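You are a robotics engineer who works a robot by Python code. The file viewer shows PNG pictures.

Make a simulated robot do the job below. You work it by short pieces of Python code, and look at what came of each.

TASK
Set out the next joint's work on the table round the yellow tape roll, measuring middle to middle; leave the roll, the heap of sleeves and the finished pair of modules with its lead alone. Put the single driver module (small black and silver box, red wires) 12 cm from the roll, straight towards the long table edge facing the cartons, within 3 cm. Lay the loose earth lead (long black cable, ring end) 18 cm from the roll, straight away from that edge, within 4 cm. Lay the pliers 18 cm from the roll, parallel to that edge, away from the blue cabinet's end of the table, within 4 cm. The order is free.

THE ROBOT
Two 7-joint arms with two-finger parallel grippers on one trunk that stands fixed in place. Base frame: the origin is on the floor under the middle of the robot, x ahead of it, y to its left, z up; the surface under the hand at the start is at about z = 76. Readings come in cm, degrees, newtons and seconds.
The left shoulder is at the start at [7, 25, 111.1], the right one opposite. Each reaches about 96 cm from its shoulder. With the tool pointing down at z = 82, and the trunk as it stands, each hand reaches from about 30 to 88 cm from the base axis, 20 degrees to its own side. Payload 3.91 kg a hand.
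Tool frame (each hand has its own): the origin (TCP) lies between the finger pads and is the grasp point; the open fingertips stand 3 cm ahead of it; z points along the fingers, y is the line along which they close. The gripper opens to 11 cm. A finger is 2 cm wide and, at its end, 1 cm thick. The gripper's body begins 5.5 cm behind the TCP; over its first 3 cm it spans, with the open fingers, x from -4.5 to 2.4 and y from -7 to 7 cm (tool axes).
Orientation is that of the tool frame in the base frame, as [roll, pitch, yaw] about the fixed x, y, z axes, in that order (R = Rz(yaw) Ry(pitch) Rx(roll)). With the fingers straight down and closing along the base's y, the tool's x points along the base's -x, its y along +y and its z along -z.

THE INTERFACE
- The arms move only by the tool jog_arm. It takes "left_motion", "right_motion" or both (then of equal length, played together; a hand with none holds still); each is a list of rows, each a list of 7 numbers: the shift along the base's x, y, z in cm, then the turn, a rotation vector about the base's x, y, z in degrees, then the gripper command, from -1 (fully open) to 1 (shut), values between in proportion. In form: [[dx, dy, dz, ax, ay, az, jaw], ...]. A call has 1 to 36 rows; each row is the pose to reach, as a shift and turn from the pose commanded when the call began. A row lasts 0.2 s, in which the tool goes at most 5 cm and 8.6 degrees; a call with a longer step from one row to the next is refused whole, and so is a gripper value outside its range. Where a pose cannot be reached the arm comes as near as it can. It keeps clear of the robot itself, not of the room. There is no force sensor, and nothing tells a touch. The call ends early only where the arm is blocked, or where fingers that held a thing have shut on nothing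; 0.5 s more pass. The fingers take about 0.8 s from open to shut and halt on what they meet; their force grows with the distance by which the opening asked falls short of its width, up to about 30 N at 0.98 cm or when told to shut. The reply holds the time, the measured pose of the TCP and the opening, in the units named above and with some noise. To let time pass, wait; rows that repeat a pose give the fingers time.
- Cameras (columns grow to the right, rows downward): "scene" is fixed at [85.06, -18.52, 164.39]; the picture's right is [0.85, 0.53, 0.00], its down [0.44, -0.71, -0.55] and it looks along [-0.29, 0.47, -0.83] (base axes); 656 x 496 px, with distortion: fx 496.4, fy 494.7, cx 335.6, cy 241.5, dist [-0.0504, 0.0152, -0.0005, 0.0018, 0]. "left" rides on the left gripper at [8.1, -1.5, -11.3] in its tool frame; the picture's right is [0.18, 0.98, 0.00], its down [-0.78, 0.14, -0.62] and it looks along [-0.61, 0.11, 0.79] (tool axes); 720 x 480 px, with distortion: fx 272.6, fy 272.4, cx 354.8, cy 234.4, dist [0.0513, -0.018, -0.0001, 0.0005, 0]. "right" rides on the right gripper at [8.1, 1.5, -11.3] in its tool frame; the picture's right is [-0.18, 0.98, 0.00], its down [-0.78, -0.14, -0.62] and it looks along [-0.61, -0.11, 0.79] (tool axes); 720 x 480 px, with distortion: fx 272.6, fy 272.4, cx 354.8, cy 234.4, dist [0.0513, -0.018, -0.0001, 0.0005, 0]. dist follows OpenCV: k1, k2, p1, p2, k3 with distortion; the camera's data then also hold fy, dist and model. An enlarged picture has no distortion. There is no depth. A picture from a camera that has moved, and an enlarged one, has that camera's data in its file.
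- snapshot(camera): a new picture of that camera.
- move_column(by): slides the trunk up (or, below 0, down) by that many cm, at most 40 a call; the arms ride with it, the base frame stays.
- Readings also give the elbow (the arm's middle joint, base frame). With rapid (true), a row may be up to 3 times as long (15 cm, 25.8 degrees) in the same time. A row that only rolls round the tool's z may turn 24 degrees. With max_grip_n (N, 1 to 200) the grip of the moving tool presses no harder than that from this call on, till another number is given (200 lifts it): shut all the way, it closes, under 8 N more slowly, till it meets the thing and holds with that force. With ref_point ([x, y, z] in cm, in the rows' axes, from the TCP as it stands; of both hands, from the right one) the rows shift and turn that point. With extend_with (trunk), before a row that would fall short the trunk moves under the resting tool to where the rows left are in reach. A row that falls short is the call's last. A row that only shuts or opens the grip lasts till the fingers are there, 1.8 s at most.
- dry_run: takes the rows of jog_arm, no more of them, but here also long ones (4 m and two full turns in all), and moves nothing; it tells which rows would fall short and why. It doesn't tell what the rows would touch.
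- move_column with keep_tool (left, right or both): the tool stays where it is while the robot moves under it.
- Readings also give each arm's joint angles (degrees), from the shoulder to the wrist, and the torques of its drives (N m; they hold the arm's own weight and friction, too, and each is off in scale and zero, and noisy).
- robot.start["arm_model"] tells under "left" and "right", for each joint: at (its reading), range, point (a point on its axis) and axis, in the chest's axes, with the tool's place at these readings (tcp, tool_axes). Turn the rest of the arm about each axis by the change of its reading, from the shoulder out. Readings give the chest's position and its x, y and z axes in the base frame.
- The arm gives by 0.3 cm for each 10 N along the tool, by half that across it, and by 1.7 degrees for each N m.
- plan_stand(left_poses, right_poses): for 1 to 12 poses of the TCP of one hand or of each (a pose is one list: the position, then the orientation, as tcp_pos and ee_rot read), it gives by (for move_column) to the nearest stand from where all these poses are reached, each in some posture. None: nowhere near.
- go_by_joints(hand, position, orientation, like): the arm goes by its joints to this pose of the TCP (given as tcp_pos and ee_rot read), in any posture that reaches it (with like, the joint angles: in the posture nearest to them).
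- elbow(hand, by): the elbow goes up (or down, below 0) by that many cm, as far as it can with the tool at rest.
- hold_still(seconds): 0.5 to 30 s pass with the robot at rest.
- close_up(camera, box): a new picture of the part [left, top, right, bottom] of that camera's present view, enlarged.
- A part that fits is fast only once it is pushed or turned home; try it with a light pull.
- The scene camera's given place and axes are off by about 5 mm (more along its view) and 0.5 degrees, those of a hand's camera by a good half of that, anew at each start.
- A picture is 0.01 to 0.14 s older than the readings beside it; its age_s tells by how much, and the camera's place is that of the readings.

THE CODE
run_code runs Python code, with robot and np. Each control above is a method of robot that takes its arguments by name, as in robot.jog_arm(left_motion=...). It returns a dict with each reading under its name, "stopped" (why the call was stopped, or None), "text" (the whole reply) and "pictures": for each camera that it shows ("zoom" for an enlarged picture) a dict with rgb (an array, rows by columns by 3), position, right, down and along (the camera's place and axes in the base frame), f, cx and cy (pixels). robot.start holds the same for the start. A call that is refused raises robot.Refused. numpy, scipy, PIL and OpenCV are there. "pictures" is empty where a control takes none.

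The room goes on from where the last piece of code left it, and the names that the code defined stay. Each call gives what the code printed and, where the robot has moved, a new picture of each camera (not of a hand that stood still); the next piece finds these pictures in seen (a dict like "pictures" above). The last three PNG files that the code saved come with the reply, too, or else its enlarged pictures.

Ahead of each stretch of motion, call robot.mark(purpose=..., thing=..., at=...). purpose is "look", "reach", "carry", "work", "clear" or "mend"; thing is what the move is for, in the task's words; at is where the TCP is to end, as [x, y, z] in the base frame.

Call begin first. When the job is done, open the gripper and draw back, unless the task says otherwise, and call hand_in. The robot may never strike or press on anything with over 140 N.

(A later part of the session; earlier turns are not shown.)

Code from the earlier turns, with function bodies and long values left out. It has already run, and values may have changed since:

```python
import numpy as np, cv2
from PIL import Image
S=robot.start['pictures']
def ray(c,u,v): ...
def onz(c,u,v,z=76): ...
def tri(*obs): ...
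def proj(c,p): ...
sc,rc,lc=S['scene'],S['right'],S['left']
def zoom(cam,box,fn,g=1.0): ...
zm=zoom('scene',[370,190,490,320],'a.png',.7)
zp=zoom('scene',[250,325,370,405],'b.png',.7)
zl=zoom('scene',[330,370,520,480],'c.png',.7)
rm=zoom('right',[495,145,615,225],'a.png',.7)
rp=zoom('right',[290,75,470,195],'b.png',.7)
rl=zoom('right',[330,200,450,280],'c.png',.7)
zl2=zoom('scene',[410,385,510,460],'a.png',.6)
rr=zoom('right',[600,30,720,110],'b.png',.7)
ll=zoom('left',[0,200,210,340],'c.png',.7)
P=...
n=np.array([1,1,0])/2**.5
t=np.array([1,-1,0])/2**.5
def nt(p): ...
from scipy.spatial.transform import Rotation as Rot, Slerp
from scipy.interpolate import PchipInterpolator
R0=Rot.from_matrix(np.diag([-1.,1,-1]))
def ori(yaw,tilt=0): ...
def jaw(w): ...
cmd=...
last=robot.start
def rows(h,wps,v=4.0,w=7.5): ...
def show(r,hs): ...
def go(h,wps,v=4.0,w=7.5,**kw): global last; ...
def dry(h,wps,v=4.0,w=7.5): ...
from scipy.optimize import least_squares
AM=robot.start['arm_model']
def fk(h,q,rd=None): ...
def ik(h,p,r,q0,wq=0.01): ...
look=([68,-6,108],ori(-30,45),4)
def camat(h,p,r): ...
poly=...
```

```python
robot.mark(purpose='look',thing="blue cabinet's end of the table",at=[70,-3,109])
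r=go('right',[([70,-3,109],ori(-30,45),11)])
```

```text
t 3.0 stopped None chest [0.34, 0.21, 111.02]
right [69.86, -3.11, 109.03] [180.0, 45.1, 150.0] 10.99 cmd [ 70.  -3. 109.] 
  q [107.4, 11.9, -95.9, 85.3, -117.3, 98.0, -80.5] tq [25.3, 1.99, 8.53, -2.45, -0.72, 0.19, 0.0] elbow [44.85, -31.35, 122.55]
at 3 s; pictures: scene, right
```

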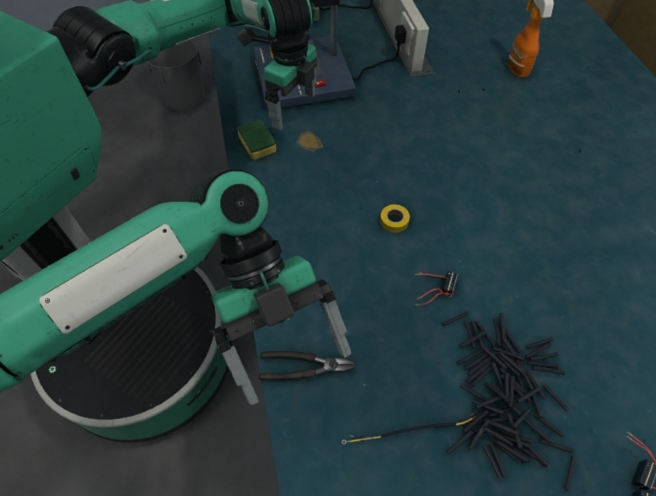

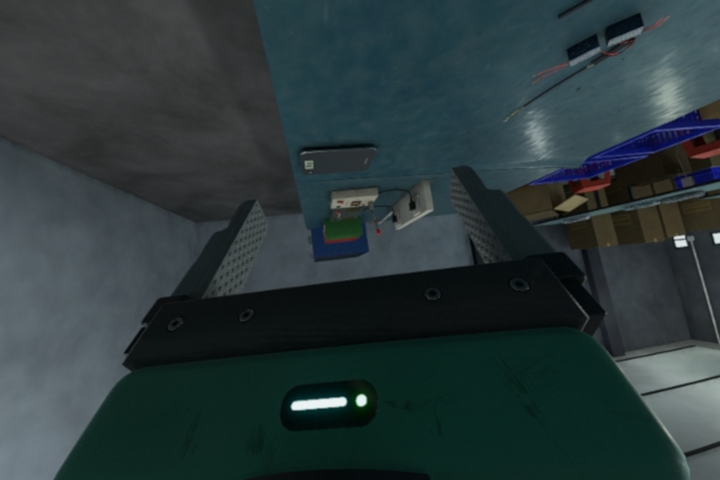

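```python
rc2=seen['right']
z=robot.close_up(camera='right',box=[280,180,415,270])['pictures']['zoom']
Image.fromarray((255*(z['rgb'][::-1,::-1]/255.)**.7).astype(np.uint8)).save('a.png')
z=robot.close_up(camera='right',box=[420,0,720,260])['pictures']['zoom']
Image.fromarray((255*(z['rgb'][::-1,::-1]/255.)**.7).astype(np.uint8)).save('b.png')
for u,v in [(253,0),(285,130),(305,226),(440,215)]:print(nt(onz(rc2,u,v)))
```

```text
[41.07 70.11 76.  ]
[ 41.35 101.41  76.  ]
[ 40.17 232.32  76.  ]
[148.57 245.09  76.  ]
at 3 s; pictures: a.png, b.png
```

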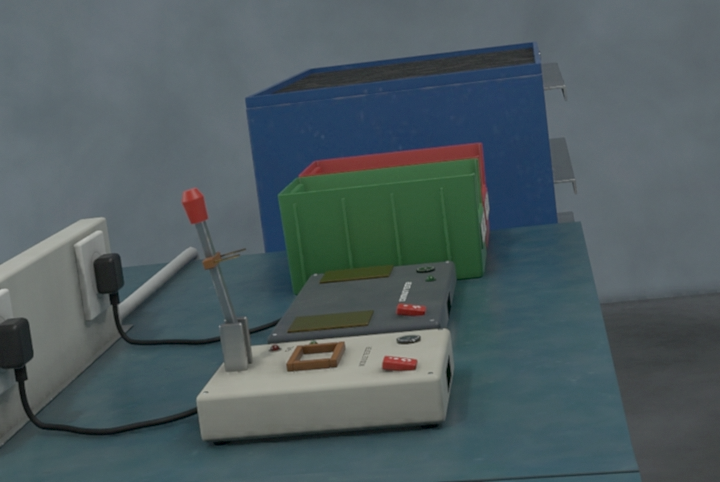

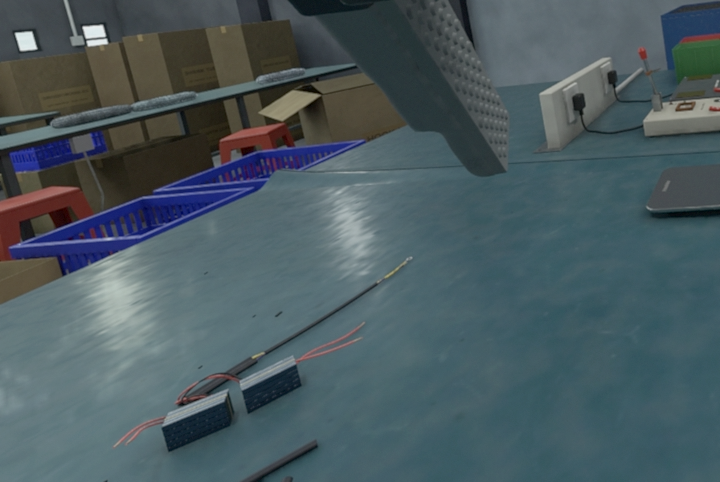

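```python
for tl in (24,26,28,30):
    dry('right',[([83.5,3.2,88],ori(-140,-tl),4),([85.8,5.2,79.2],ori(-140,-tl),4)])
```

```text
22 right hand would fall short: row 21, 22 (row 21: the arm is stretched; short by 0.8 cm and 0.0 degrees; the last pose is in reach with the trunk moved by -10.0 cm; with extend_with the robot looks for a place from which the rows are in reach)
22 right hand would fall short: row 22 (row 22: joint 4 at its end (1 is at the shoulder); short by 0.9 cm and 0.0 degrees; the last pose is in reach with the trunk moved by -5.0 cm; with extend_with the robot looks for a place from which the rows are in reach)
22 every row is in reach
23 every row is in reach
at 3 s; pictures: scene
```

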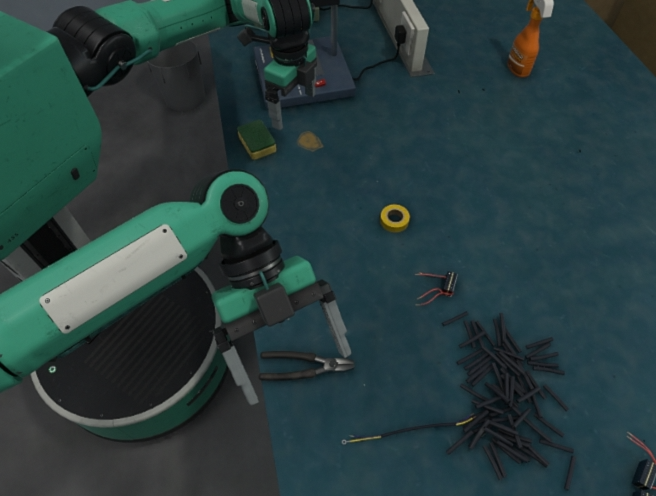

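```python
robot.mark(purpose='reach',thing='loose earth lead',at=[85.7,5.1,79.2])
r=go('right',[([83.8,3.5,85.5],ori(-140,-30),3.5)])
rc3=robot.snapshot(camera='right')['pictures']['right']
r3=zoom('right',[180,40,540,280],'a.png',.7)
```

```text
t 7.3 stopped None chest [0.38, 0.23, 111.02]
right [83.78, 3.58, 85.68] [-179.8, -29.7, 39.6] 3.39 cmd [83.8  3.5 85.5] 
  q [76.7, 1.8, -72.7, 42.7, -110.6, 61.3, -1.2] tq [31.22, -0.42, 6.02, 2.61, -0.1, -0.46, 0.03] elbow [46.17, -24.3, 102.29]
at 7 s; pictures: scene, right, a.png
```

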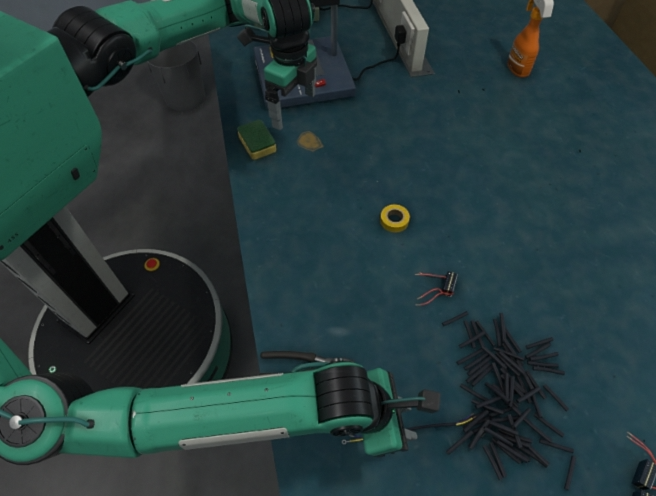

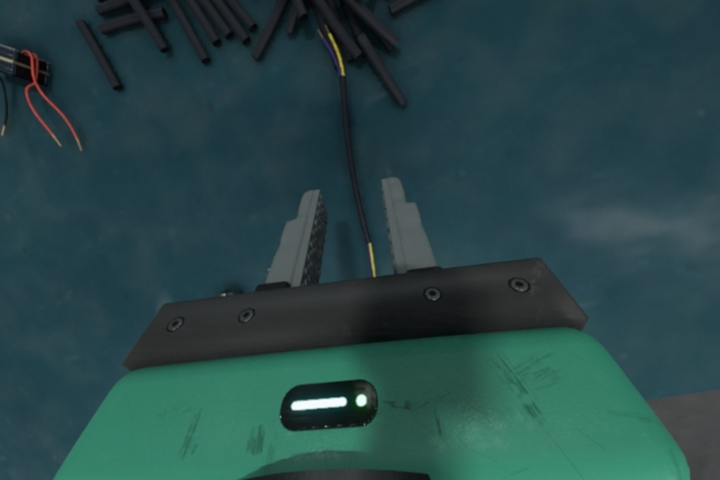

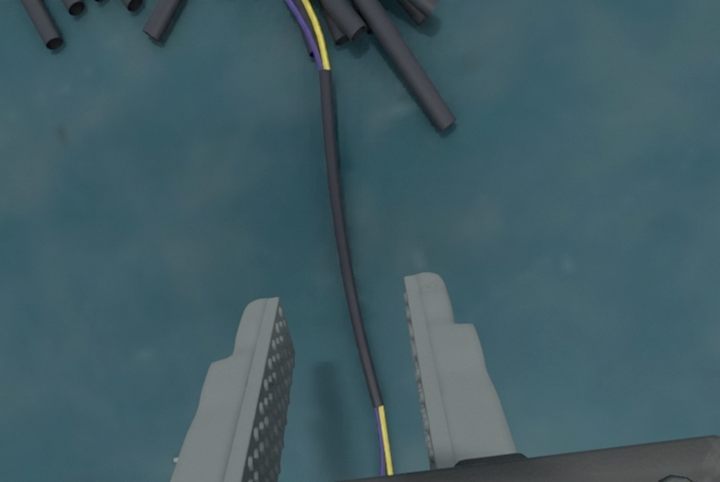

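```python
r3m=zoom('right',[0,20,210,160],'a.png',.7)
r3e=zoom('right',[260,0,440,120],'b.png',.6)
l3=zoom('left',[20,270,140,350],'c.png',.7)
print('s1',tri((r3,378,406),(rl,238,208)),tri((r3,378,406),(rl,238,208),(ll,284,423)))
print('s2',tri((r3,324.5,69),(rl,522,407)))
```

```text
s1 (array([81.81,  1.94, 76.97]), [0.12, 0.12]) (array([81.87,  1.94, 76.35]), [0.19, 0.36, 0.26])
s2 (array([91.7 , 10.3 , 77.58]), [0.03, 0.03])
at 7 s; pictures: a.png, b.png, c.png
```

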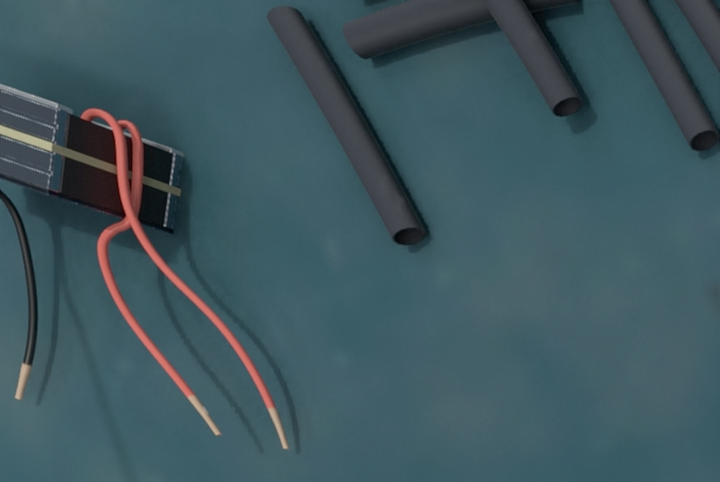

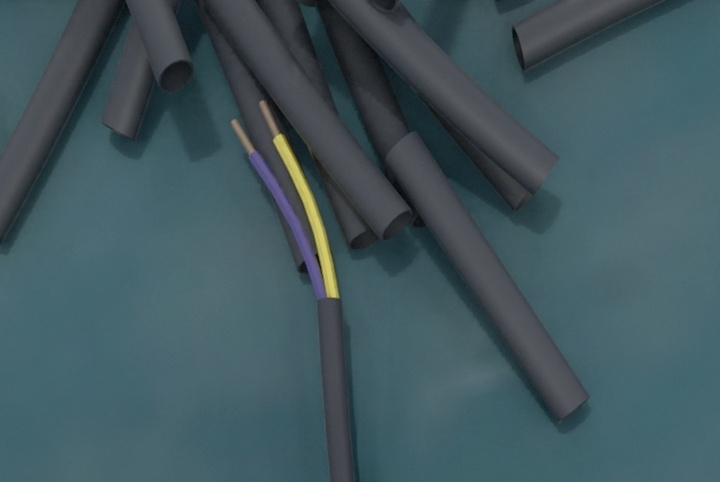

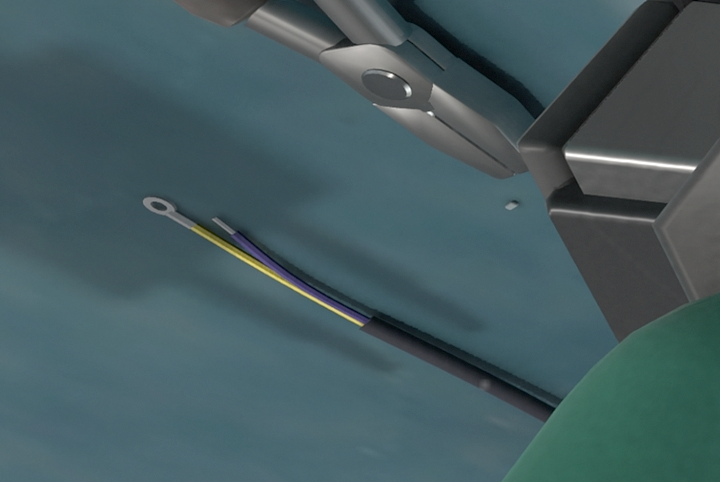

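```python
for c in (sc,zl,zp,zm,zl2): c['id']=0
for c in (rc,rl,rp,rm,rr,rc2,rc3,r3,r3m,r3e): c['id']=1
for c in (lc,ll,l3): c['id']=2
P['sheath1']=[(zl,175,287),(rl,238,208),(l3,368,322),(r3,378,406)]
P['sheath2']=[(zl2,302,257),(rl,522,407),(r3e,329,298)]
P['ring']=[(zl,48,307),(rl,83,100),(l3,159,206)]
P['speck']=[(zp,624,359),(l3,512,205),(rc,399,198.6)]
P['ptip']=[(zp,569,242),(rp,487,429),(l3,516,175)]
P['blktip']=[(zm,287,319),(rm,430,111),(r3m,18,399)]
P['r2']=[(zm,277,419),(rm,184,236),(r3m,219,434)]
P['r3']=[(zm,272,443),(rm,133,237),(r3m,285,448)]
P['c3']=[(zm,378,381),(rm,337,352),(r3m,61,193)]
P['c4']=[(zm,416,391),(rm,337,406),(r3m,72,108)]
P['ytip']=[(zl2,429,210),(r3e,262,101)]
P['vtip']=[(zl2,414,189),(r3e,234,120)]
P['slv']=[(zl2,245,452),(r3e,574,410)]
P['slv2']=[(zl2,428,146),(r3e,176,76)]
P['spot2']=[(sc,377,181.3),(lc,370,248.5)]
def corr(c,X):
    x=X[c['id']];B=np.array([c['right'],c['down'],c['along']]).T
    B2=B@Rot.from_rotvec(x[3:],degrees=True).as_matrix()
    d={k:v for k,v in c.items() if k!='rgb'};d['position']=np.array(c['position'])+B@x[:3];d['right'],d['down'],d['along']=B2.T;return d
FIX=[]
def bundle(verbose=True):
    ks=list(P);p0=np.array([tri(*P[k])[0] for k in ks])
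    sig=np.array([[.4,.4,.7,.4,.4,.4],[.22,.22,.35,.25,.25,.25],[.22,.22,.35,.25,.25,.25]])
    def f(x):
        X=x[:18].reshape(3,6);pts=x[18:].reshape(-1,3);res=list((X/sig).ravel())
        for k,p in zip(ks,pts):
            for c,u,v in P[k]:
                s=np.hypot(1.0,c['f']*(0.0015 if c['id'] else .0003))
                res+=list((proj(corr(c,X),p)-[u,v])/s)
        for c,u,v,p,s in FIX: res+=list((proj(corr(c,X),p)-[u,v])/s)
        return np.array(res)
    s=least_squares(f,np.r_[np.zeros(18),p0.ravel()])
    sd=np.sqrt(np.diag(np.linalg.inv(s.jac.T@s.jac)))
    X=s.x[:18].reshape(3,6);print(X,'cost',s.cost)
    W=dict(zip(ks,s.x[18:].reshape(-1,3)))
    if verbose:
        for k,e in zip(ks,sd[18:].reshape(-1,3)): print(k,W[k],e)
    return X,W
X,W=bundle()
Rr=Rot.from_euler('xyz',last['right_ee_rot'],degrees=True);pr=np.array(last['right_tcp_pos'])
for y in(-1.7,1.7):
    for x in (1,.7,-1): print(y,x,proj(r3,pr+Rr.apply([x,y,3])),proj(corr(r3,X),pr+Rr.apply([x,y,3])))
```

```text
[[ 0.25 -0.27  0.23  0.11  0.26  0.21]
 [ 0.13  0.02  0.16  0.31  0.05 -0.1 ]
 [ 0.01  0.05 -0.11 -0.19 -0.05 -0.09]] cost 8.278446654153697
ring [77.06 -2.08 76.23] [0.09 0.06 0.29]
sheath1 [81.91  1.97 76.44] [0.09 0.06 0.28]
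sheath2 [92.   10.44 76.81] [0.12 0.1  0.31]
pivot [68.35  8.19 77.51] [0.08 0.08 0.26]
ptip [71.71 10.32 77.48] [0.08 0.08 0.26]
h1 [56.11  2.9  76.93] [0.08 0.08 0.26]
h2 [58.25 -0.55 76.78] [0.08 0.08 0.29]
speck [75.07  8.26 76.21] [0.08 0.08 0.27]
rolltop [62.5  43.67 77.81] [0.15 0.25 0.31]
redtip [73.16 31.02 80.71] [0.12 0.17 0.28]
blktip [73.16 34.27 76.53] [0.12 0.18 0.28]
r2 [75.47 28.32 77.1 ] [0.11 0.15 0.27]
r3 [75.75 27.36 76.39] [0.11 0.15 0.27]
c1 [78.15 36.4  78.49] [0.14 0.2  0.3 ]
c2 [80.09 36.88 78.44] [0.14 0.2  0.3 ]
c3 [79.08 32.35 78.36] [0.13 0.17 0.27]
c4 [80.93 32.81 78.3 ] [0.13 0.17 0.27]
ytip [94.37 13.31 76.82] [0.14 0.12 0.32]
vtip [93.81 13.58 76.9 ] [0.14 0.13 0.33]
slv [92.75  5.38 76.2 ] [0.12 0.08 0.33]
slv2 [93.6  14.46 77.82] [0.13 0.13 0.32]
spot2 [53.79 51.56 76.15] [0.25 0.25 0.38]
-1.7 1 [287.49 290.52] [281.93 292.01]
-1.7 0.7 [290.05 299.68] [284.55 301.26]
-1.7 -1 [303.51 347.88] [298.34 349.97]
1.7 1 [405.72 270.99] [401.15 272.52]
1.7 0.7 [406.97 280.59] [402.45 282.21]
1.7 -1 [413.55 331.03] [409.28 333.16]
at 7 s; pictures: none, as the robot has not moved
```

```python
c=corr(r3,X);g=r3['rgb'].astype(float)
L=[]
for v in range(80,400,20):
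    u0=int(np.interp(v,[70,200,300,406],[325,336,353,378]))
    s=g[v-1:v+2,u0-14:u0+15].mean(0);m=(s[:,0]/s[:,1]>0.82)
    u=u0-14+np.where(m)[0].mean();p=onz(c,u,v,np.interp(v,[70,406],[76.75,76.4]));L.append(p);print(v,round(u,1),m.sum(),p)
L=np.array([W['ytip'],W['sheath2']]+L+[W['sheath1'],W['ring']])
seg=np.linalg.norm(np.diff(L,axis=0),axis=1);print(seg.sum(),((L[1:]+L[:-1])/2*seg[:,None]).sum(0)/seg.sum(),(L[0]+L[-1])/2)
```

```text
80 325.0 11 [91.71 10.28 76.74]
100 326.5 10 [91.12  9.88 76.72]
120 327.5 10 [90.52  9.48 76.7 ]
140 329.5 10 [89.93  9.04 76.68]
160 331.0 9 [89.32  8.62 76.66]
180 333.5 10 [88.73  8.16 76.64]
200 335.5 10 [88.12  7.71 76.61]
220 338.0 9 [87.51  7.23 76.59]
240 341.0 9 [86.91  6.74 76.57]
260 345.0 9 [86.32  6.2  76.55]
280 348.0 9 [85.7   5.69 76.53]
300 352.0 9 [85.09  5.15 76.51]
320 356.0 9 [84.48  4.59 76.49]
340 360.5 8 [83.88  4.01 76.47]
360 366.0 9 [83.29  3.39 76.45]
380 371.0 9 [82.68  2.79 76.43]
23.26429738306055 [85.82  5.54 76.55] [85.72  5.61 76.52]
at 7 s; pictures: none, as the robot has not moved
```

```python
robot.mark(purpose='reach',thing='loose earth lead',at=[85.5,5.5,79.1])
r=go('right',[([85.3,5.3,81.5],ori(-139.5,-30),3.5),([85.5,5.45,79.1],ori(-139.5,-30),3.5)],v=2)
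r4=zoom('right',[270,130,450,250],'a.png',.6)
l4=zoom('left',[30,275,150,355],'b.png',.6)
s4=zoom('scene',[360,390,470,470],'c.png',.6)
```

```text
t 9.5 stopped None chest [0.38, 0.24, 111.02]
right [85.55, 5.48, 79.42] [180.0, -30.2, 40.3] 3.39 cmd [85.5   5.45 79.1 ] 
  q [74.6, -8.3, -71.6, 22.3, -108.0, 53.7, -13.3] tq [29.31, -0.45, 3.22, 3.37, -0.09, -0.52, 0.09] elbow [45.1, -17.19, 101.22]
at 10 s; pictures: scene, right, a.png, b.png, c.png
```

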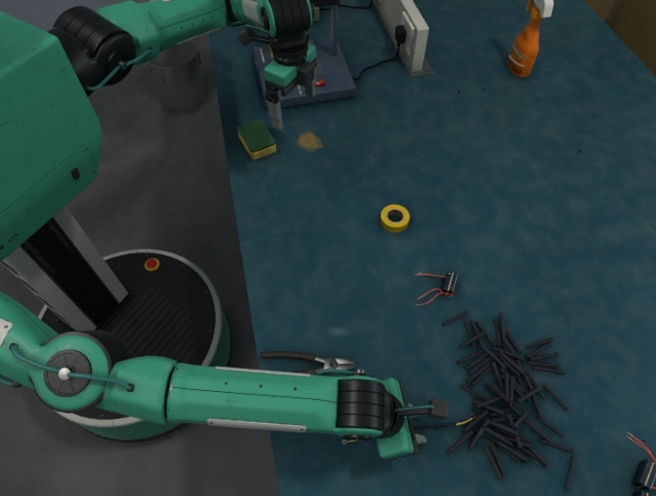

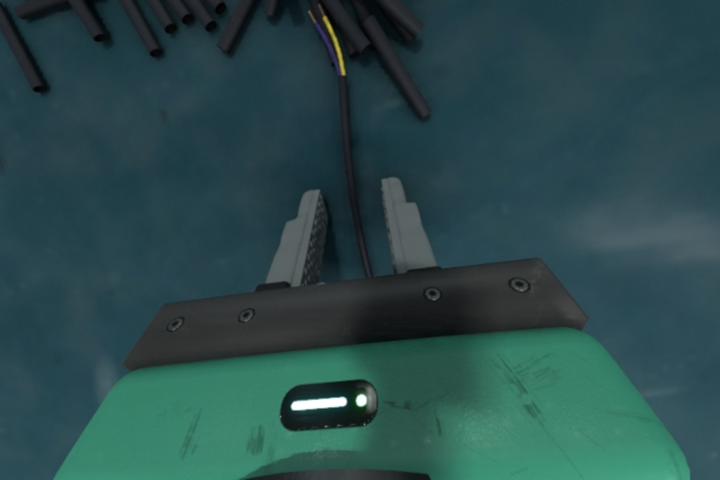

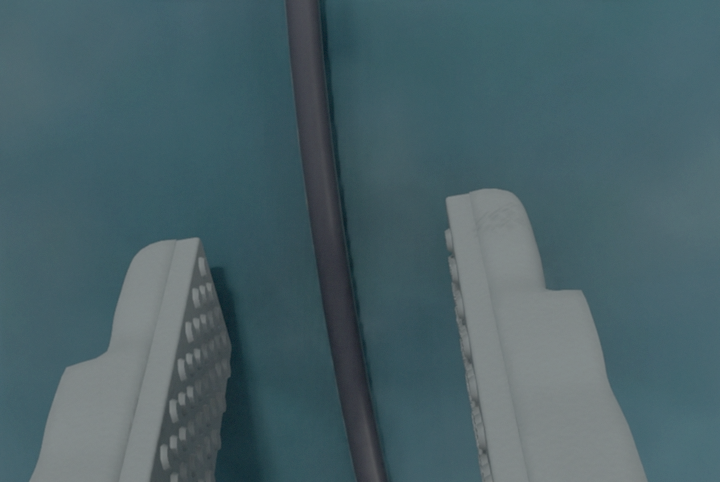

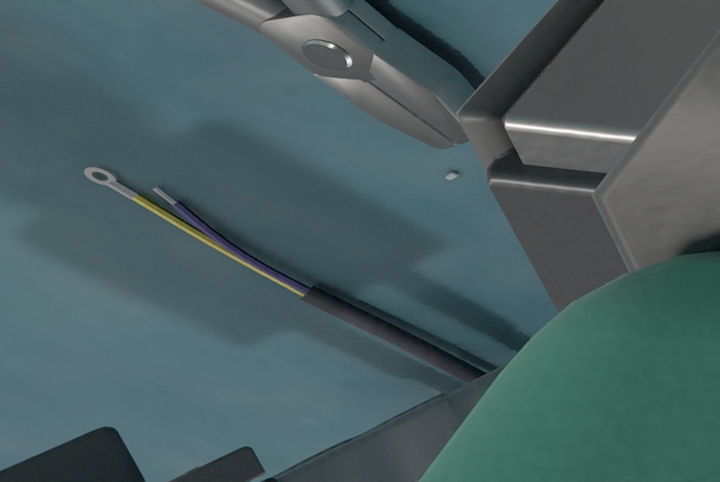

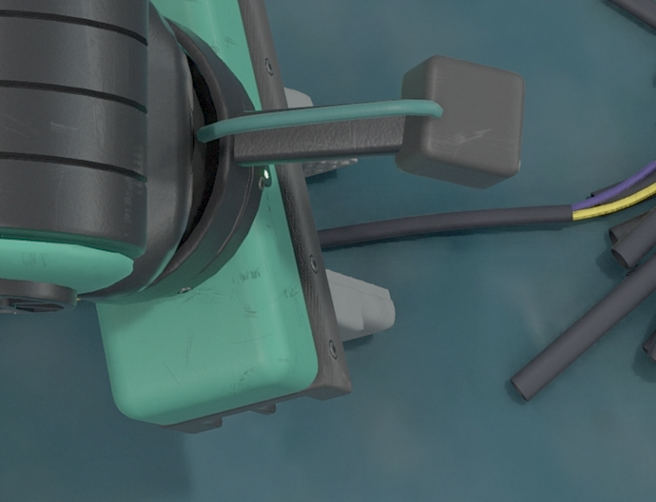

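```python
r4b=zoom('right',[290,175,380,235],'a.png',.6)
im=r4b['rgb'].astype(float);im=np.clip((im-15)/(70-15),0,1)*255;Image.fromarray(im.astype(np.uint8)).save('a.png')
r4e=zoom('right',[260,0,455,130],'b.png',.6)
r4m=zoom('right',[0,0,240,160],'c.png',.6)
s=robot.snapshot(camera='right');print(s['text'])
```

```text
taken
at 10 s; pictures: a.png, b.png, c.png
```

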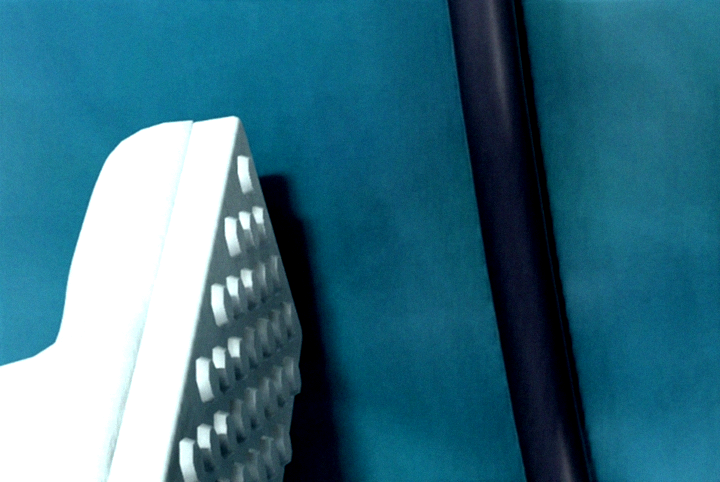

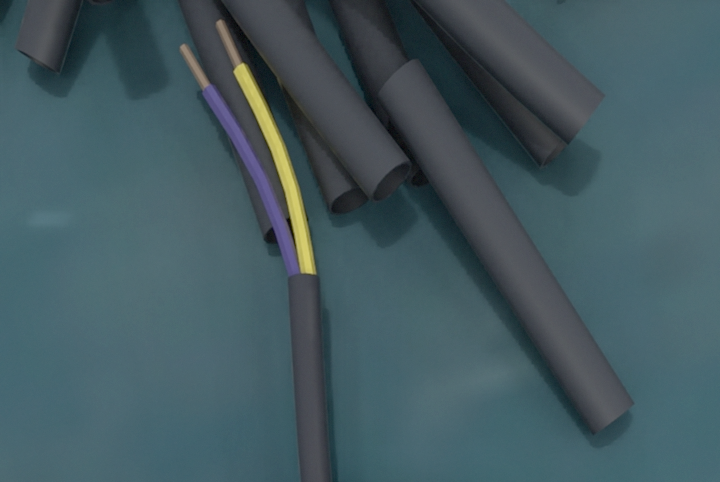

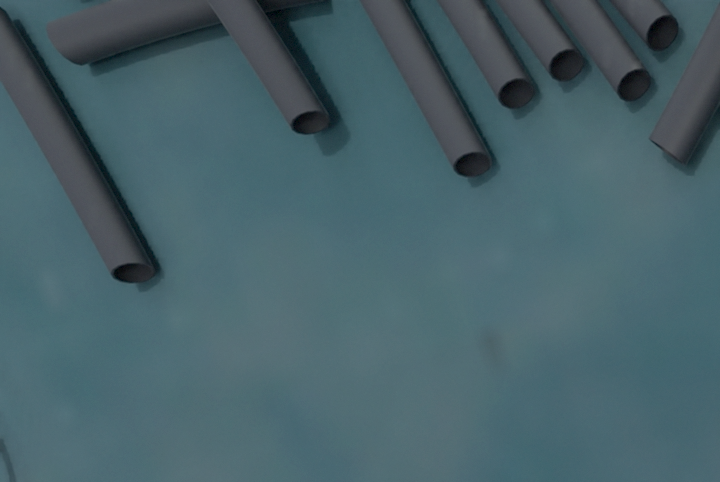

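```python
for c in (r4,r4b,r4e,r4m): c['id']=1
s4['id']=0
P['sheath2'].append((r4e,303,274));P['ytip'].append((r4e,220,21));P['vtip'].append((r4e,183,45));P['slv'].append((r4e,614,420))
P['slv3']=[(r3m,409,236),(r4m,133,273)]
P['slv4']=[(r3m,567,107),(r4m,310,122)]
P['slv5']=[(r3m,703,141),(r4m,472,165),(r3,54,44)]
X,W=bundle()
Rr=Rot.from_euler('xyz',last['right_ee_rot'],degrees=True);pr=np.array(last['right_tcp_pos'])
c=corr(r4b,X)
sh=onz(corr(rm,X),275,80,76.05);Ld=sh-W['redtip'];Ld/=-Ld[2];print('light',Ld)
for x in (1,.85):
    up=pr+Rr.apply([x,-1.7,3]);lo=pr+Rr.apply([-x,-1.7,3]);print(up,lo,proj(c,up),proj(c,lo))
    for zt in (75.8,76,76.2,76.4): print(zt,proj(c,up+Ld*(up[2]-zt))-proj(c,up),proj(c,lo+Ld*(lo[2]-zt))-proj(c,lo))
print('finger corner', tri((corr(r4,X),447,197),(corr(s4,X),387,289)), pr+Rr.apply([.85,1.7,3]))
```

```text
[[ 0.23 -0.3   0.17  0.1   0.28  0.22]
 [ 0.12 -0.03  0.15  0.27  0.08 -0.08]
 [ 0.04  0.05 -0.11 -0.19 -0.03 -0.08]] cost 9.081667826234709
ring [77.08 -2.07 76.19] [0.08 0.06 0.27]
sheath1 [81.93  1.99 76.39] [0.08 0.05 0.27]
sheath2 [92.04 10.46 76.79] [0.11 0.1  0.29]
pivot [68.36  8.21 77.48] [0.07 0.07 0.25]
ptip [71.72 10.34 77.45] [0.08 0.07 0.25]
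h1 [56.11  2.92 76.89] [0.08 0.08 0.25]
h2 [58.24 -0.54 76.74] [0.08 0.07 0.28]
speck [75.09  8.28 76.17] [0.08 0.07 0.26]
rolltop [62.51 43.74 77.76] [0.15 0.22 0.3 ]
redtip [73.18 31.07 80.67] [0.12 0.15 0.28]
blktip [73.18 34.33 76.48] [0.12 0.16 0.26]
r2 [75.49 28.36 77.06] [0.11 0.13 0.26]
r3 [75.78 27.4  76.35] [0.11 0.13 0.26]
c1 [78.18 36.45 78.46] [0.14 0.18 0.29]
c2 [80.12 36.94 78.41] [0.14 0.18 0.29]
c3 [79.1  32.4  78.31] [0.12 0.15 0.26]
c4 [80.96 32.86 78.26] [0.12 0.15 0.26]
ytip [94.42 13.34 76.73] [0.12 0.1  0.28]
vtip [93.86 13.62 76.81] [0.12 0.11 0.29]
slv [92.77  5.38 76.21] [0.1  0.07 0.28]
slv2 [93.64 14.49 77.78] [0.12 0.12 0.31]
spot2 [53.8  51.6  76.12] [0.25 0.24 0.37]
slv3 [82.11 26.62 76.17] [0.13 0.23 0.3 ]
slv4 [86.76 24.07 76.33] [0.11 0.24 0.32]
slv5 [87.72 20.98 76.04] [0.1  0.23 0.35]
light [-0.3  -0.15 -1.  ]
[86.26  8.31 77.33] [84.94  7.19 76.32] [248.96  98.47] [314.32 327.13]
75.8 [35.27 72.24] [ 9.93 17.37]
76 [31.04 63.57] [ 6.21 10.87]
76.2 [26.7  54.67] [2.41 4.22]
76.4 [22.25 45.56] [-1.49 -2.61]
[86.16  8.23 77.25] [85.04  7.28 76.4 ] [254.21 116.83] [309.74 311.12]
75.8 [33.05 67.03] [11.53 20.46]
76 [28.85 58.52] [ 7.78 13.8 ]
76.2 [24.55 49.79] [3.93 6.98]
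76.4 [20.15 40.86] [-0.01 -0.01]
finger corner (array([88.39,  5.6 , 77.32]), [0.02, 0.02]) [88.36  5.63 77.25]
at 10 s; pictures: none, as the robot has not moved
```

```python
def raw(h,R_,w,**kw):
    global last
    last=robot.jog_arm(**{h+'_motion':R_},**kw)
    e=np.array(R_[-1],float);cmd[h]=[cmd[h][0]+e[:3],Rot.from_rotvec(e[3:6],degrees=True)*cmd[h][1],w]
    show(last,[h]);return last
robot.mark(purpose='reach',thing='loose earth lead',at=[85.5,5.45,79.0])
r=raw('right',[[0,0,-.35,0,0,0,jaw(2.5)],[0,0,-.35,0,0,0,1]],0,max_grip_n=20)
r5=zoom('right',[180,20,540,260],'a.png',.6)
l5=zoom('left',[30,275,150,355],'b.png',.6)
```

```text
t 11.3 stopped None chest [0.36, 0.23, 111.02]
right [85.51, 5.33, 79.1] [180.0, -29.8, 40.1] 0.39 cmd [85.5   5.45 78.75] 
  q [74.6, -8.9, -71.5, 20.8, -107.7, 53.6, -14.1] tq [26.7, -2.52, 2.81, 2.41, 0.07, -0.1, 0.18] elbow [45.04, -16.92, 101.04]
at 11 s; pictures: scene, right, a.png, b.png
```

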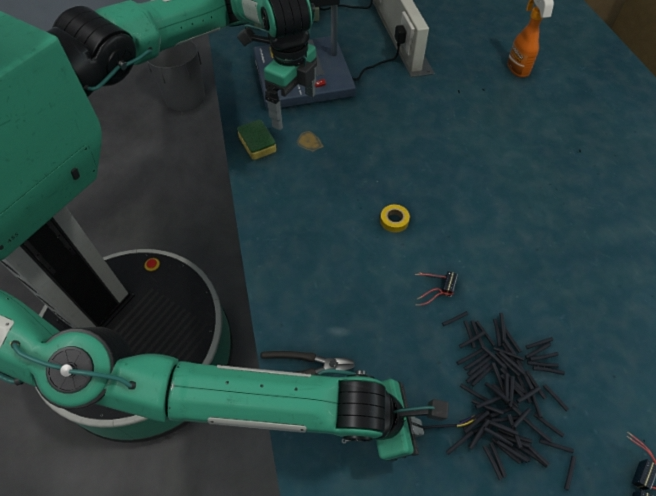

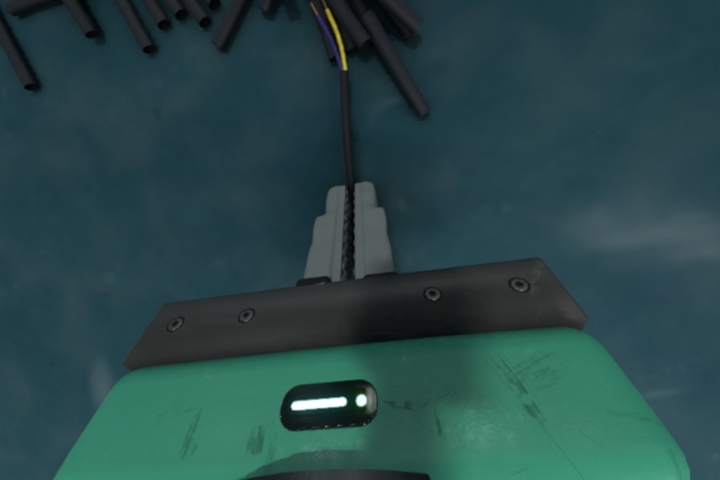

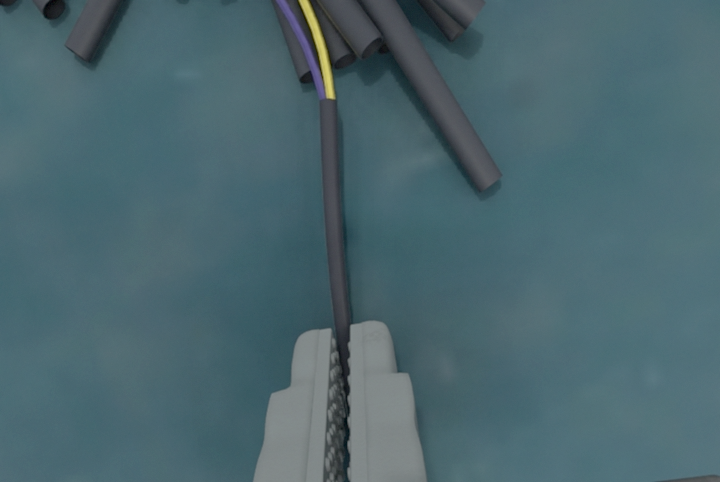

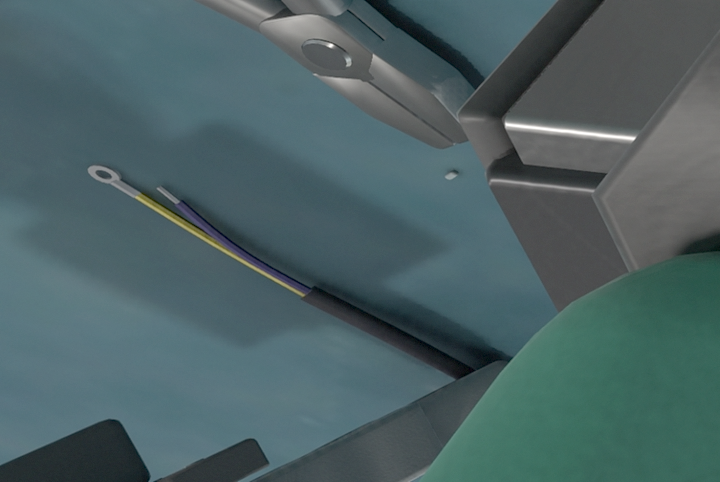

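```python
Rl=np.r_[W['rolltop'][:2],0];T_lead=Rl-18*n;T_mod=Rl+12*n;T_pl=Rl-18*t;print(T_lead,T_mod,T_pl)
robot.mark(purpose='carry',thing='loose earth lead',at=[50.0,30.7,79.1])
r=go('right',[([84.6,4.7,81],ori(-139.5,-30),0),([82.5,4.5,86],ori(-139.5,-30),0)],v=3)
r6=zoom('right',[180,0,540,280],'a.png',.6)
l6=zoom('left',[0,260,180,380],'b.png',.6)
dry('right',[([66,18,86.5],ori(-92,-30),0),([50,30.7,83],ori(-46,-30),0),([50,30.7,79],ori(-46,-30),0)])
```

```text
[49.78 31.02  0.  ] [71.   52.23  0.  ] [49.78 56.47  0.  ]
t 13.5 stopped None chest [0.33, 0.22, 110.79]
right [82.42, 4.47, 86.01] [-179.9, -29.7, 40.1] 0.39 cmd [82.5  4.5 86. ] 
  q [76.2, 2.7, -72.7, 47.0, -112.3, 62.4, 1.7] tq [30.83, -1.67, 6.23, 2.92, -0.03, -0.55, 0.07] elbow [46.1, -24.82, 101.91]
16 every row is in reach
at 14 s; pictures: scene, right, a.png, b.png
```

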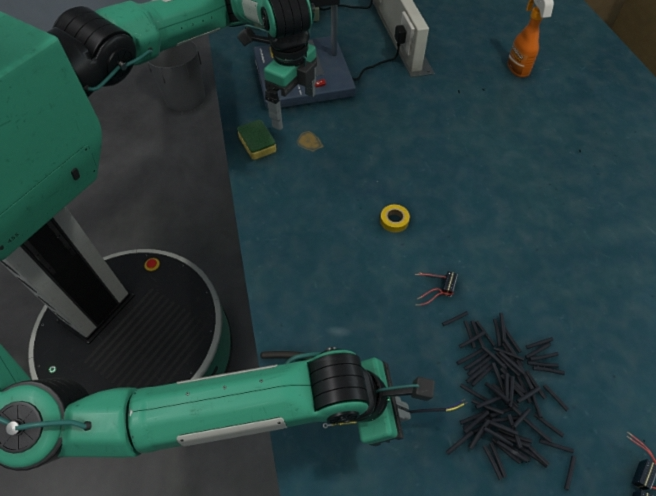

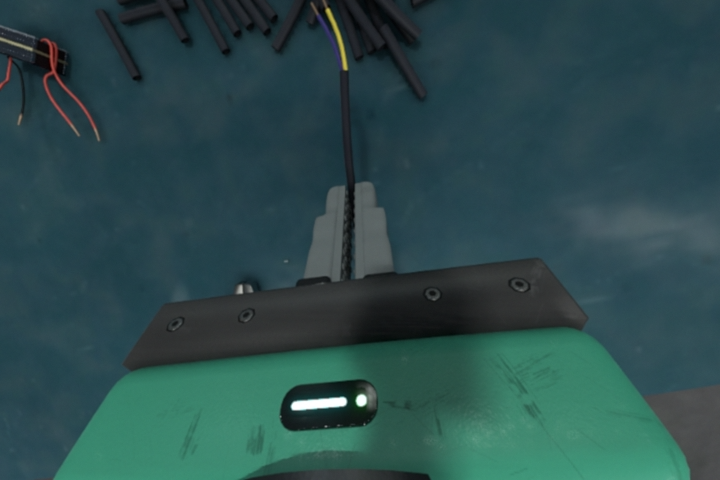

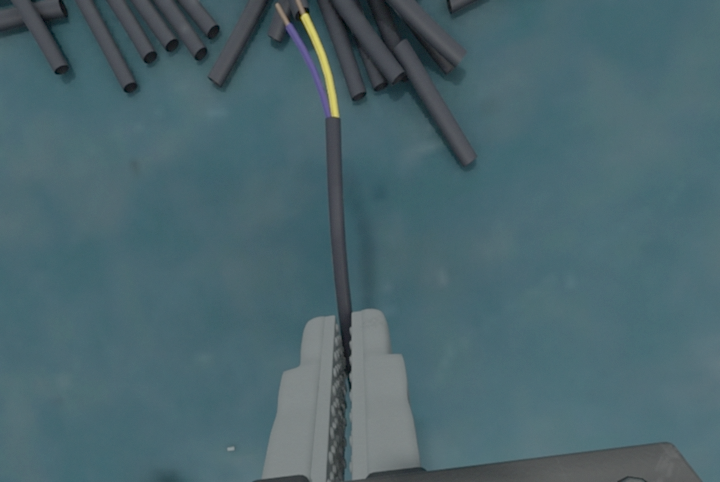

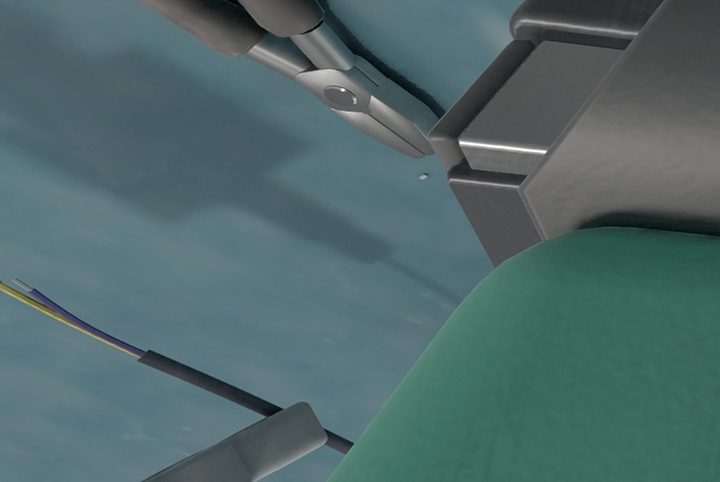

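```python
robot.mark(purpose='carry',thing='loose earth lead',at=[50.0,30.75,79.1])
r=go('right',[([66,18,86.5],ori(-90,-30),0),([50.8,30,82.5],ori(-46,-30),0),([50,30.75,79.05],ori(-46,-30),0)],v=3.5,w=7)
r7=zoom('right',[180,0,540,280],'a.png',.6)
l7=zoom('left',[30,90,300,270],'b.png',.6)
```

```text
t 17.5 stopped None chest [0.24, 0.27, 111.02]
right [49.83, 30.74, 79.27] [-180.0, -29.9, 133.6] 0.39 cmd [50.   30.75 79.05] 
  q [66.0, -18.8, -78.3, 52.6, -92.3, 78.4, -67.6] tq [23.55, -5.29, 6.49, 4.72, 0.27, -0.19, 0.2] elbow [41.3, -10.09, 96.41]
at 17 s; pictures: scene, right, a.png, b.png
```

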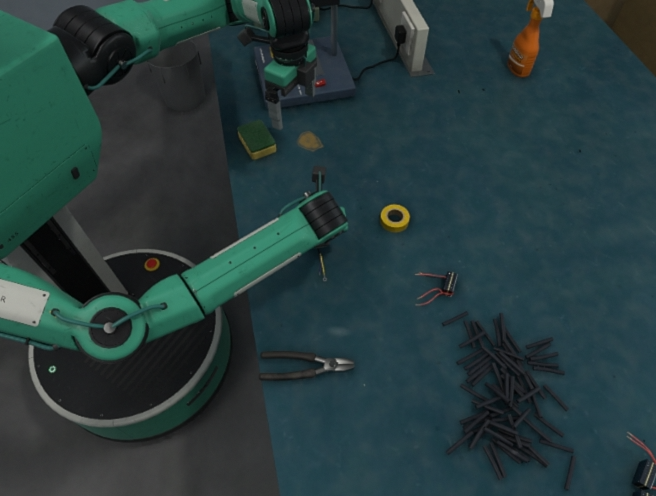

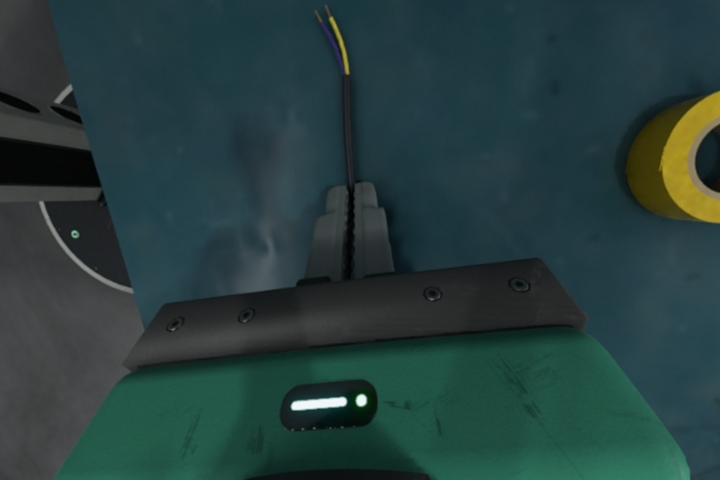

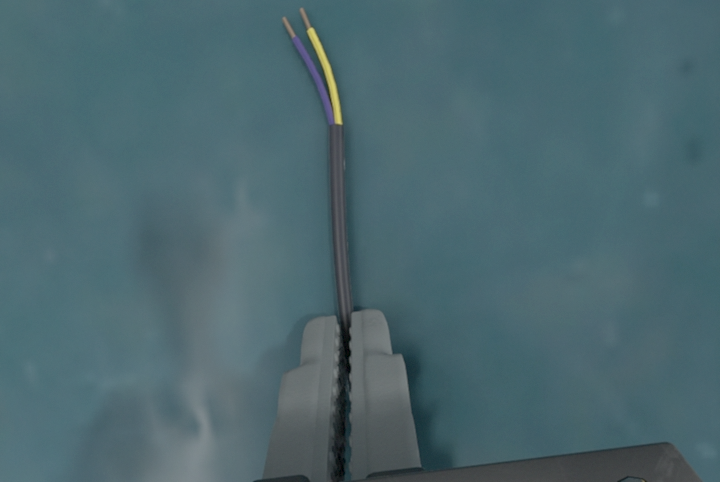

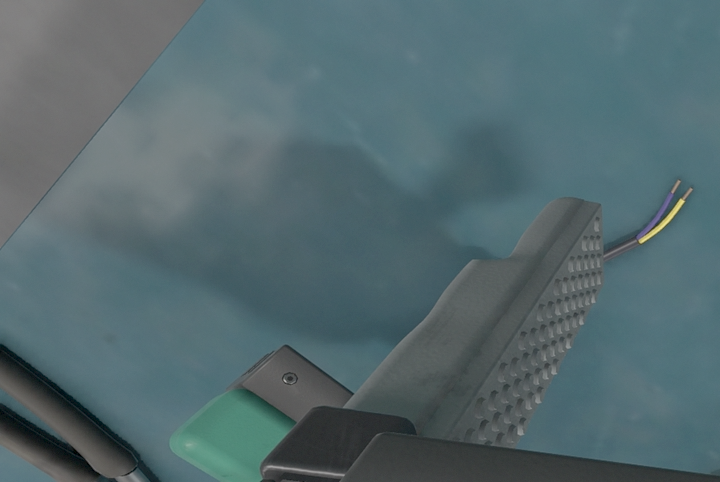

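```python
robot.mark(purpose='clear',thing='loose earth lead',at=[53,-18,96])
r=raw('right',[[0,0,0,0,0,0,jaw(4)]],4)
wp=[([51,29,85],ori(-46,-30),4),([53,12,93],ori(-55,-30),7),([53,-18,96],ori(-70,-30),11)]
d=robot.dry_run(right_motion=rows('right',wp))['text'];print(d)
if 'every row' in d: r=go('right',wp)
s8=zoom('scene',[270,170,430,295],'a.png',.7)
```

```text
t 18.0 stopped None chest [0.24, 0.27, 111.02]
right [49.95, 30.82, 79.32] [-179.9, -30.0, 133.5] 3.96 cmd [50.   30.75 79.05] 
  q [66.1, -18.9, -78.3, 52.3, -92.2, 78.5, -67.7] tq [22.09, -6.15, 5.5, 3.67, 0.29, -0.33, 0.1] elbow [41.3, -10.09, 96.41]
every row is in reach
t 21.8 stopped None chest [0.23, 0.1, 111.01]
right [52.92, -17.85, 96.12] [179.8, -30.1, 110.4] 10.81 cmd [ 53. -18.  96.] 
  q [66.6, 48.2, -56.5, 107.2, -75.8, 91.4, -53.2] tq [21.13, 3.72, 7.5, 1.58, 0.26, -0.32, 0.01] elbow [33.16, -53.56, 101.18]
at 22 s; pictures: scene, right, a.png
```

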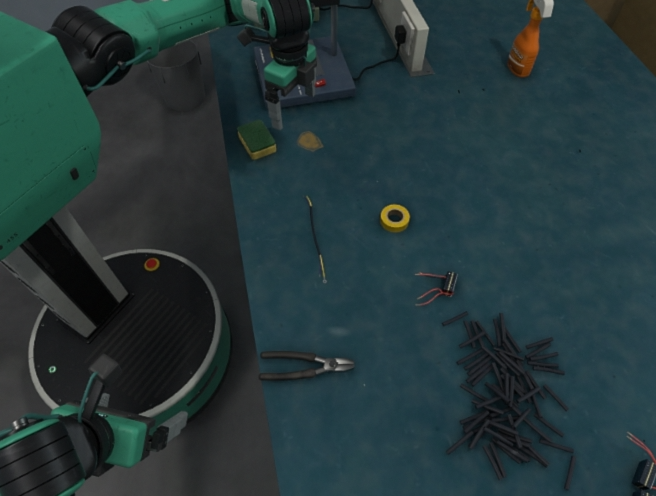

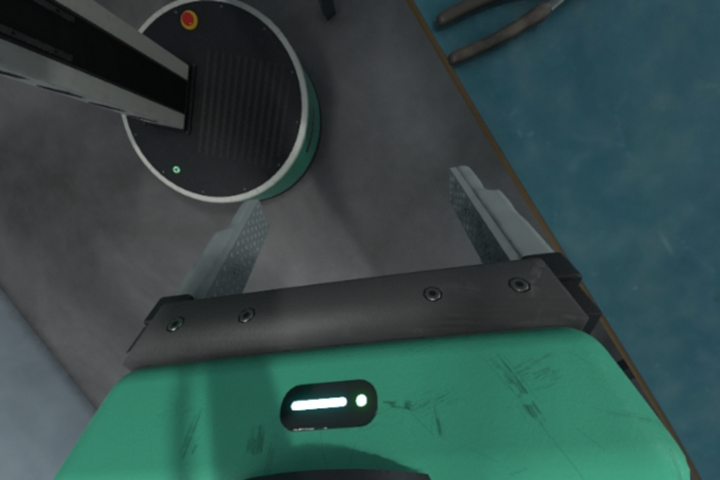

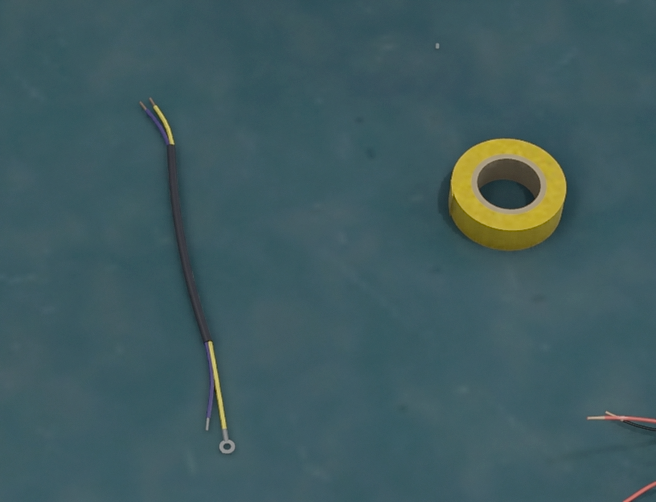

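```python
s8['id']=0;c=corr(s8,X)
a=onz(c,151,98,76.2);b=onz(c,227,454,76.1);m=onz(c,186,272,76.3);ro=onz(c,509,184,77.85)
print('lead',nt((a+b)/2-ro),nt(m-ro),ro)
for tl in (0,10,15):
    print(tl);dry('left',[([78.5,34.2,87],ori(12.3,tl),6.6),([79.6,34.25,79.6],ori(12.3,tl),6.6)])
    dry('left',[([52,41,90],ori(5,tl),9),([78.5,34.2,87],ori(12.3,tl),6.6),([79.6,34.25,79.6],ori(12.3,tl),6.6)])
q0=np.array(last['left_joint angles'])
for like in ([75,15,-70,45,90,-75,20],):
    q,e=ik('left',[79,34.2,88],ori(12.3,0),np.array(like,float));print(q,e)
    for s in np.linspace(0,1,9):
        p,r_,pts=fk('left',q0+s*(q-q0));print(p,pts[3],r_.apply([0,0,1]))
```

```text
lead [-17.98   0.04  -1.7 ] [-18.13   0.55  -1.55] [62.55 43.66 77.85]
0
16 left hand would fall short: row 12, 13, 14, 15, 16 (row 12: joint 1, 2 at its end (1 is at the shoulder); short by 3.5 cm and 1.0 degrees; another posture of the arm reaches the last pose; with extend_with the robot looks for a place from which the rows are in reach)
16 left hand would fall short: row 12, 13, 14, 15, 16 (row 12: joint 1, 2 at its end (1 is at the shoulder); short by 3.5 cm and 1.0 degrees; another posture of the arm reaches the last pose; with extend_with the robot looks for a place from which the rows are in reach)
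10
16 left hand would fall short: row 12, 13, 14, 15, 16 (row 12: joint 1, 2 at its end (1 is at the shoulder); short by 1.1 cm and 0.0 degrees; another posture of the arm reaches the last pose; with extend_with the robot looks for a place from which the rows are in reach)
16 left hand would fall short: row 12, 13, 14, 15, 16 (row 12: joint 1, 2 at its end (1 is at the shoulder); short by 0.9 cm and 0.0 degrees; another posture of the arm reaches the last pose; with extend_with the robot looks for a place from which the rows are in reach)
15
16 left hand would fall short: row 13, 14, 15, 16 (row 13: joint 1, 2 at its end (1 is at the shoulder); short by 3.7 cm and 1.0 degrees; another posture of the arm reaches the last pose; with extend_with the robot looks for a place from which the rows are in reach)
16 left hand would fall short: row 13, 14, 15, 16 (row 13: joint 1, 2 at its end (1 is at the shoulder); short by 3.5 cm and 1.0 degrees; another posture of the arm reaches the last pose; with extend_with the robot looks for a place from which the rows are in reach)
[ 82.81  28.26 -79.19  44.28  80.37 -90.6   27.67] 0.007106650288601409
[35.1  45.71 96.49] [  6.28  63.52 100.48] [ 0.  0. -1.]
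[39.9  46.61 92.89] [ 8.65 62.14 96.44] [-0.01 -0.17 -0.98]
[45.27 45.9  88.86] [12.51 60.3  93.22] [-0.03 -0.32 -0.95]
[51.03 43.54 85.08] [17.54 58.04 91.28] [-0.06 -0.41 -0.91]
[56.89 40.04 82.13] [23.31 55.39 90.96] [-0.1  -0.44 -0.89]
[62.58 36.35 80.44] [29.25 52.41 92.45] [-0.13 -0.42 -0.9 ]
[68.1  33.59 80.38] [34.82 49.15 95.75] [-0.13 -0.33 -0.93]
[73.58 32.72 82.57] [ 39.49  45.7  100.69] [-0.09 -0.19 -0.98]
[79.  34.2 88. ] [ 42.8   42.1  106.94] [-0. -0. -1.]
at 22 s; pictures: scene
```

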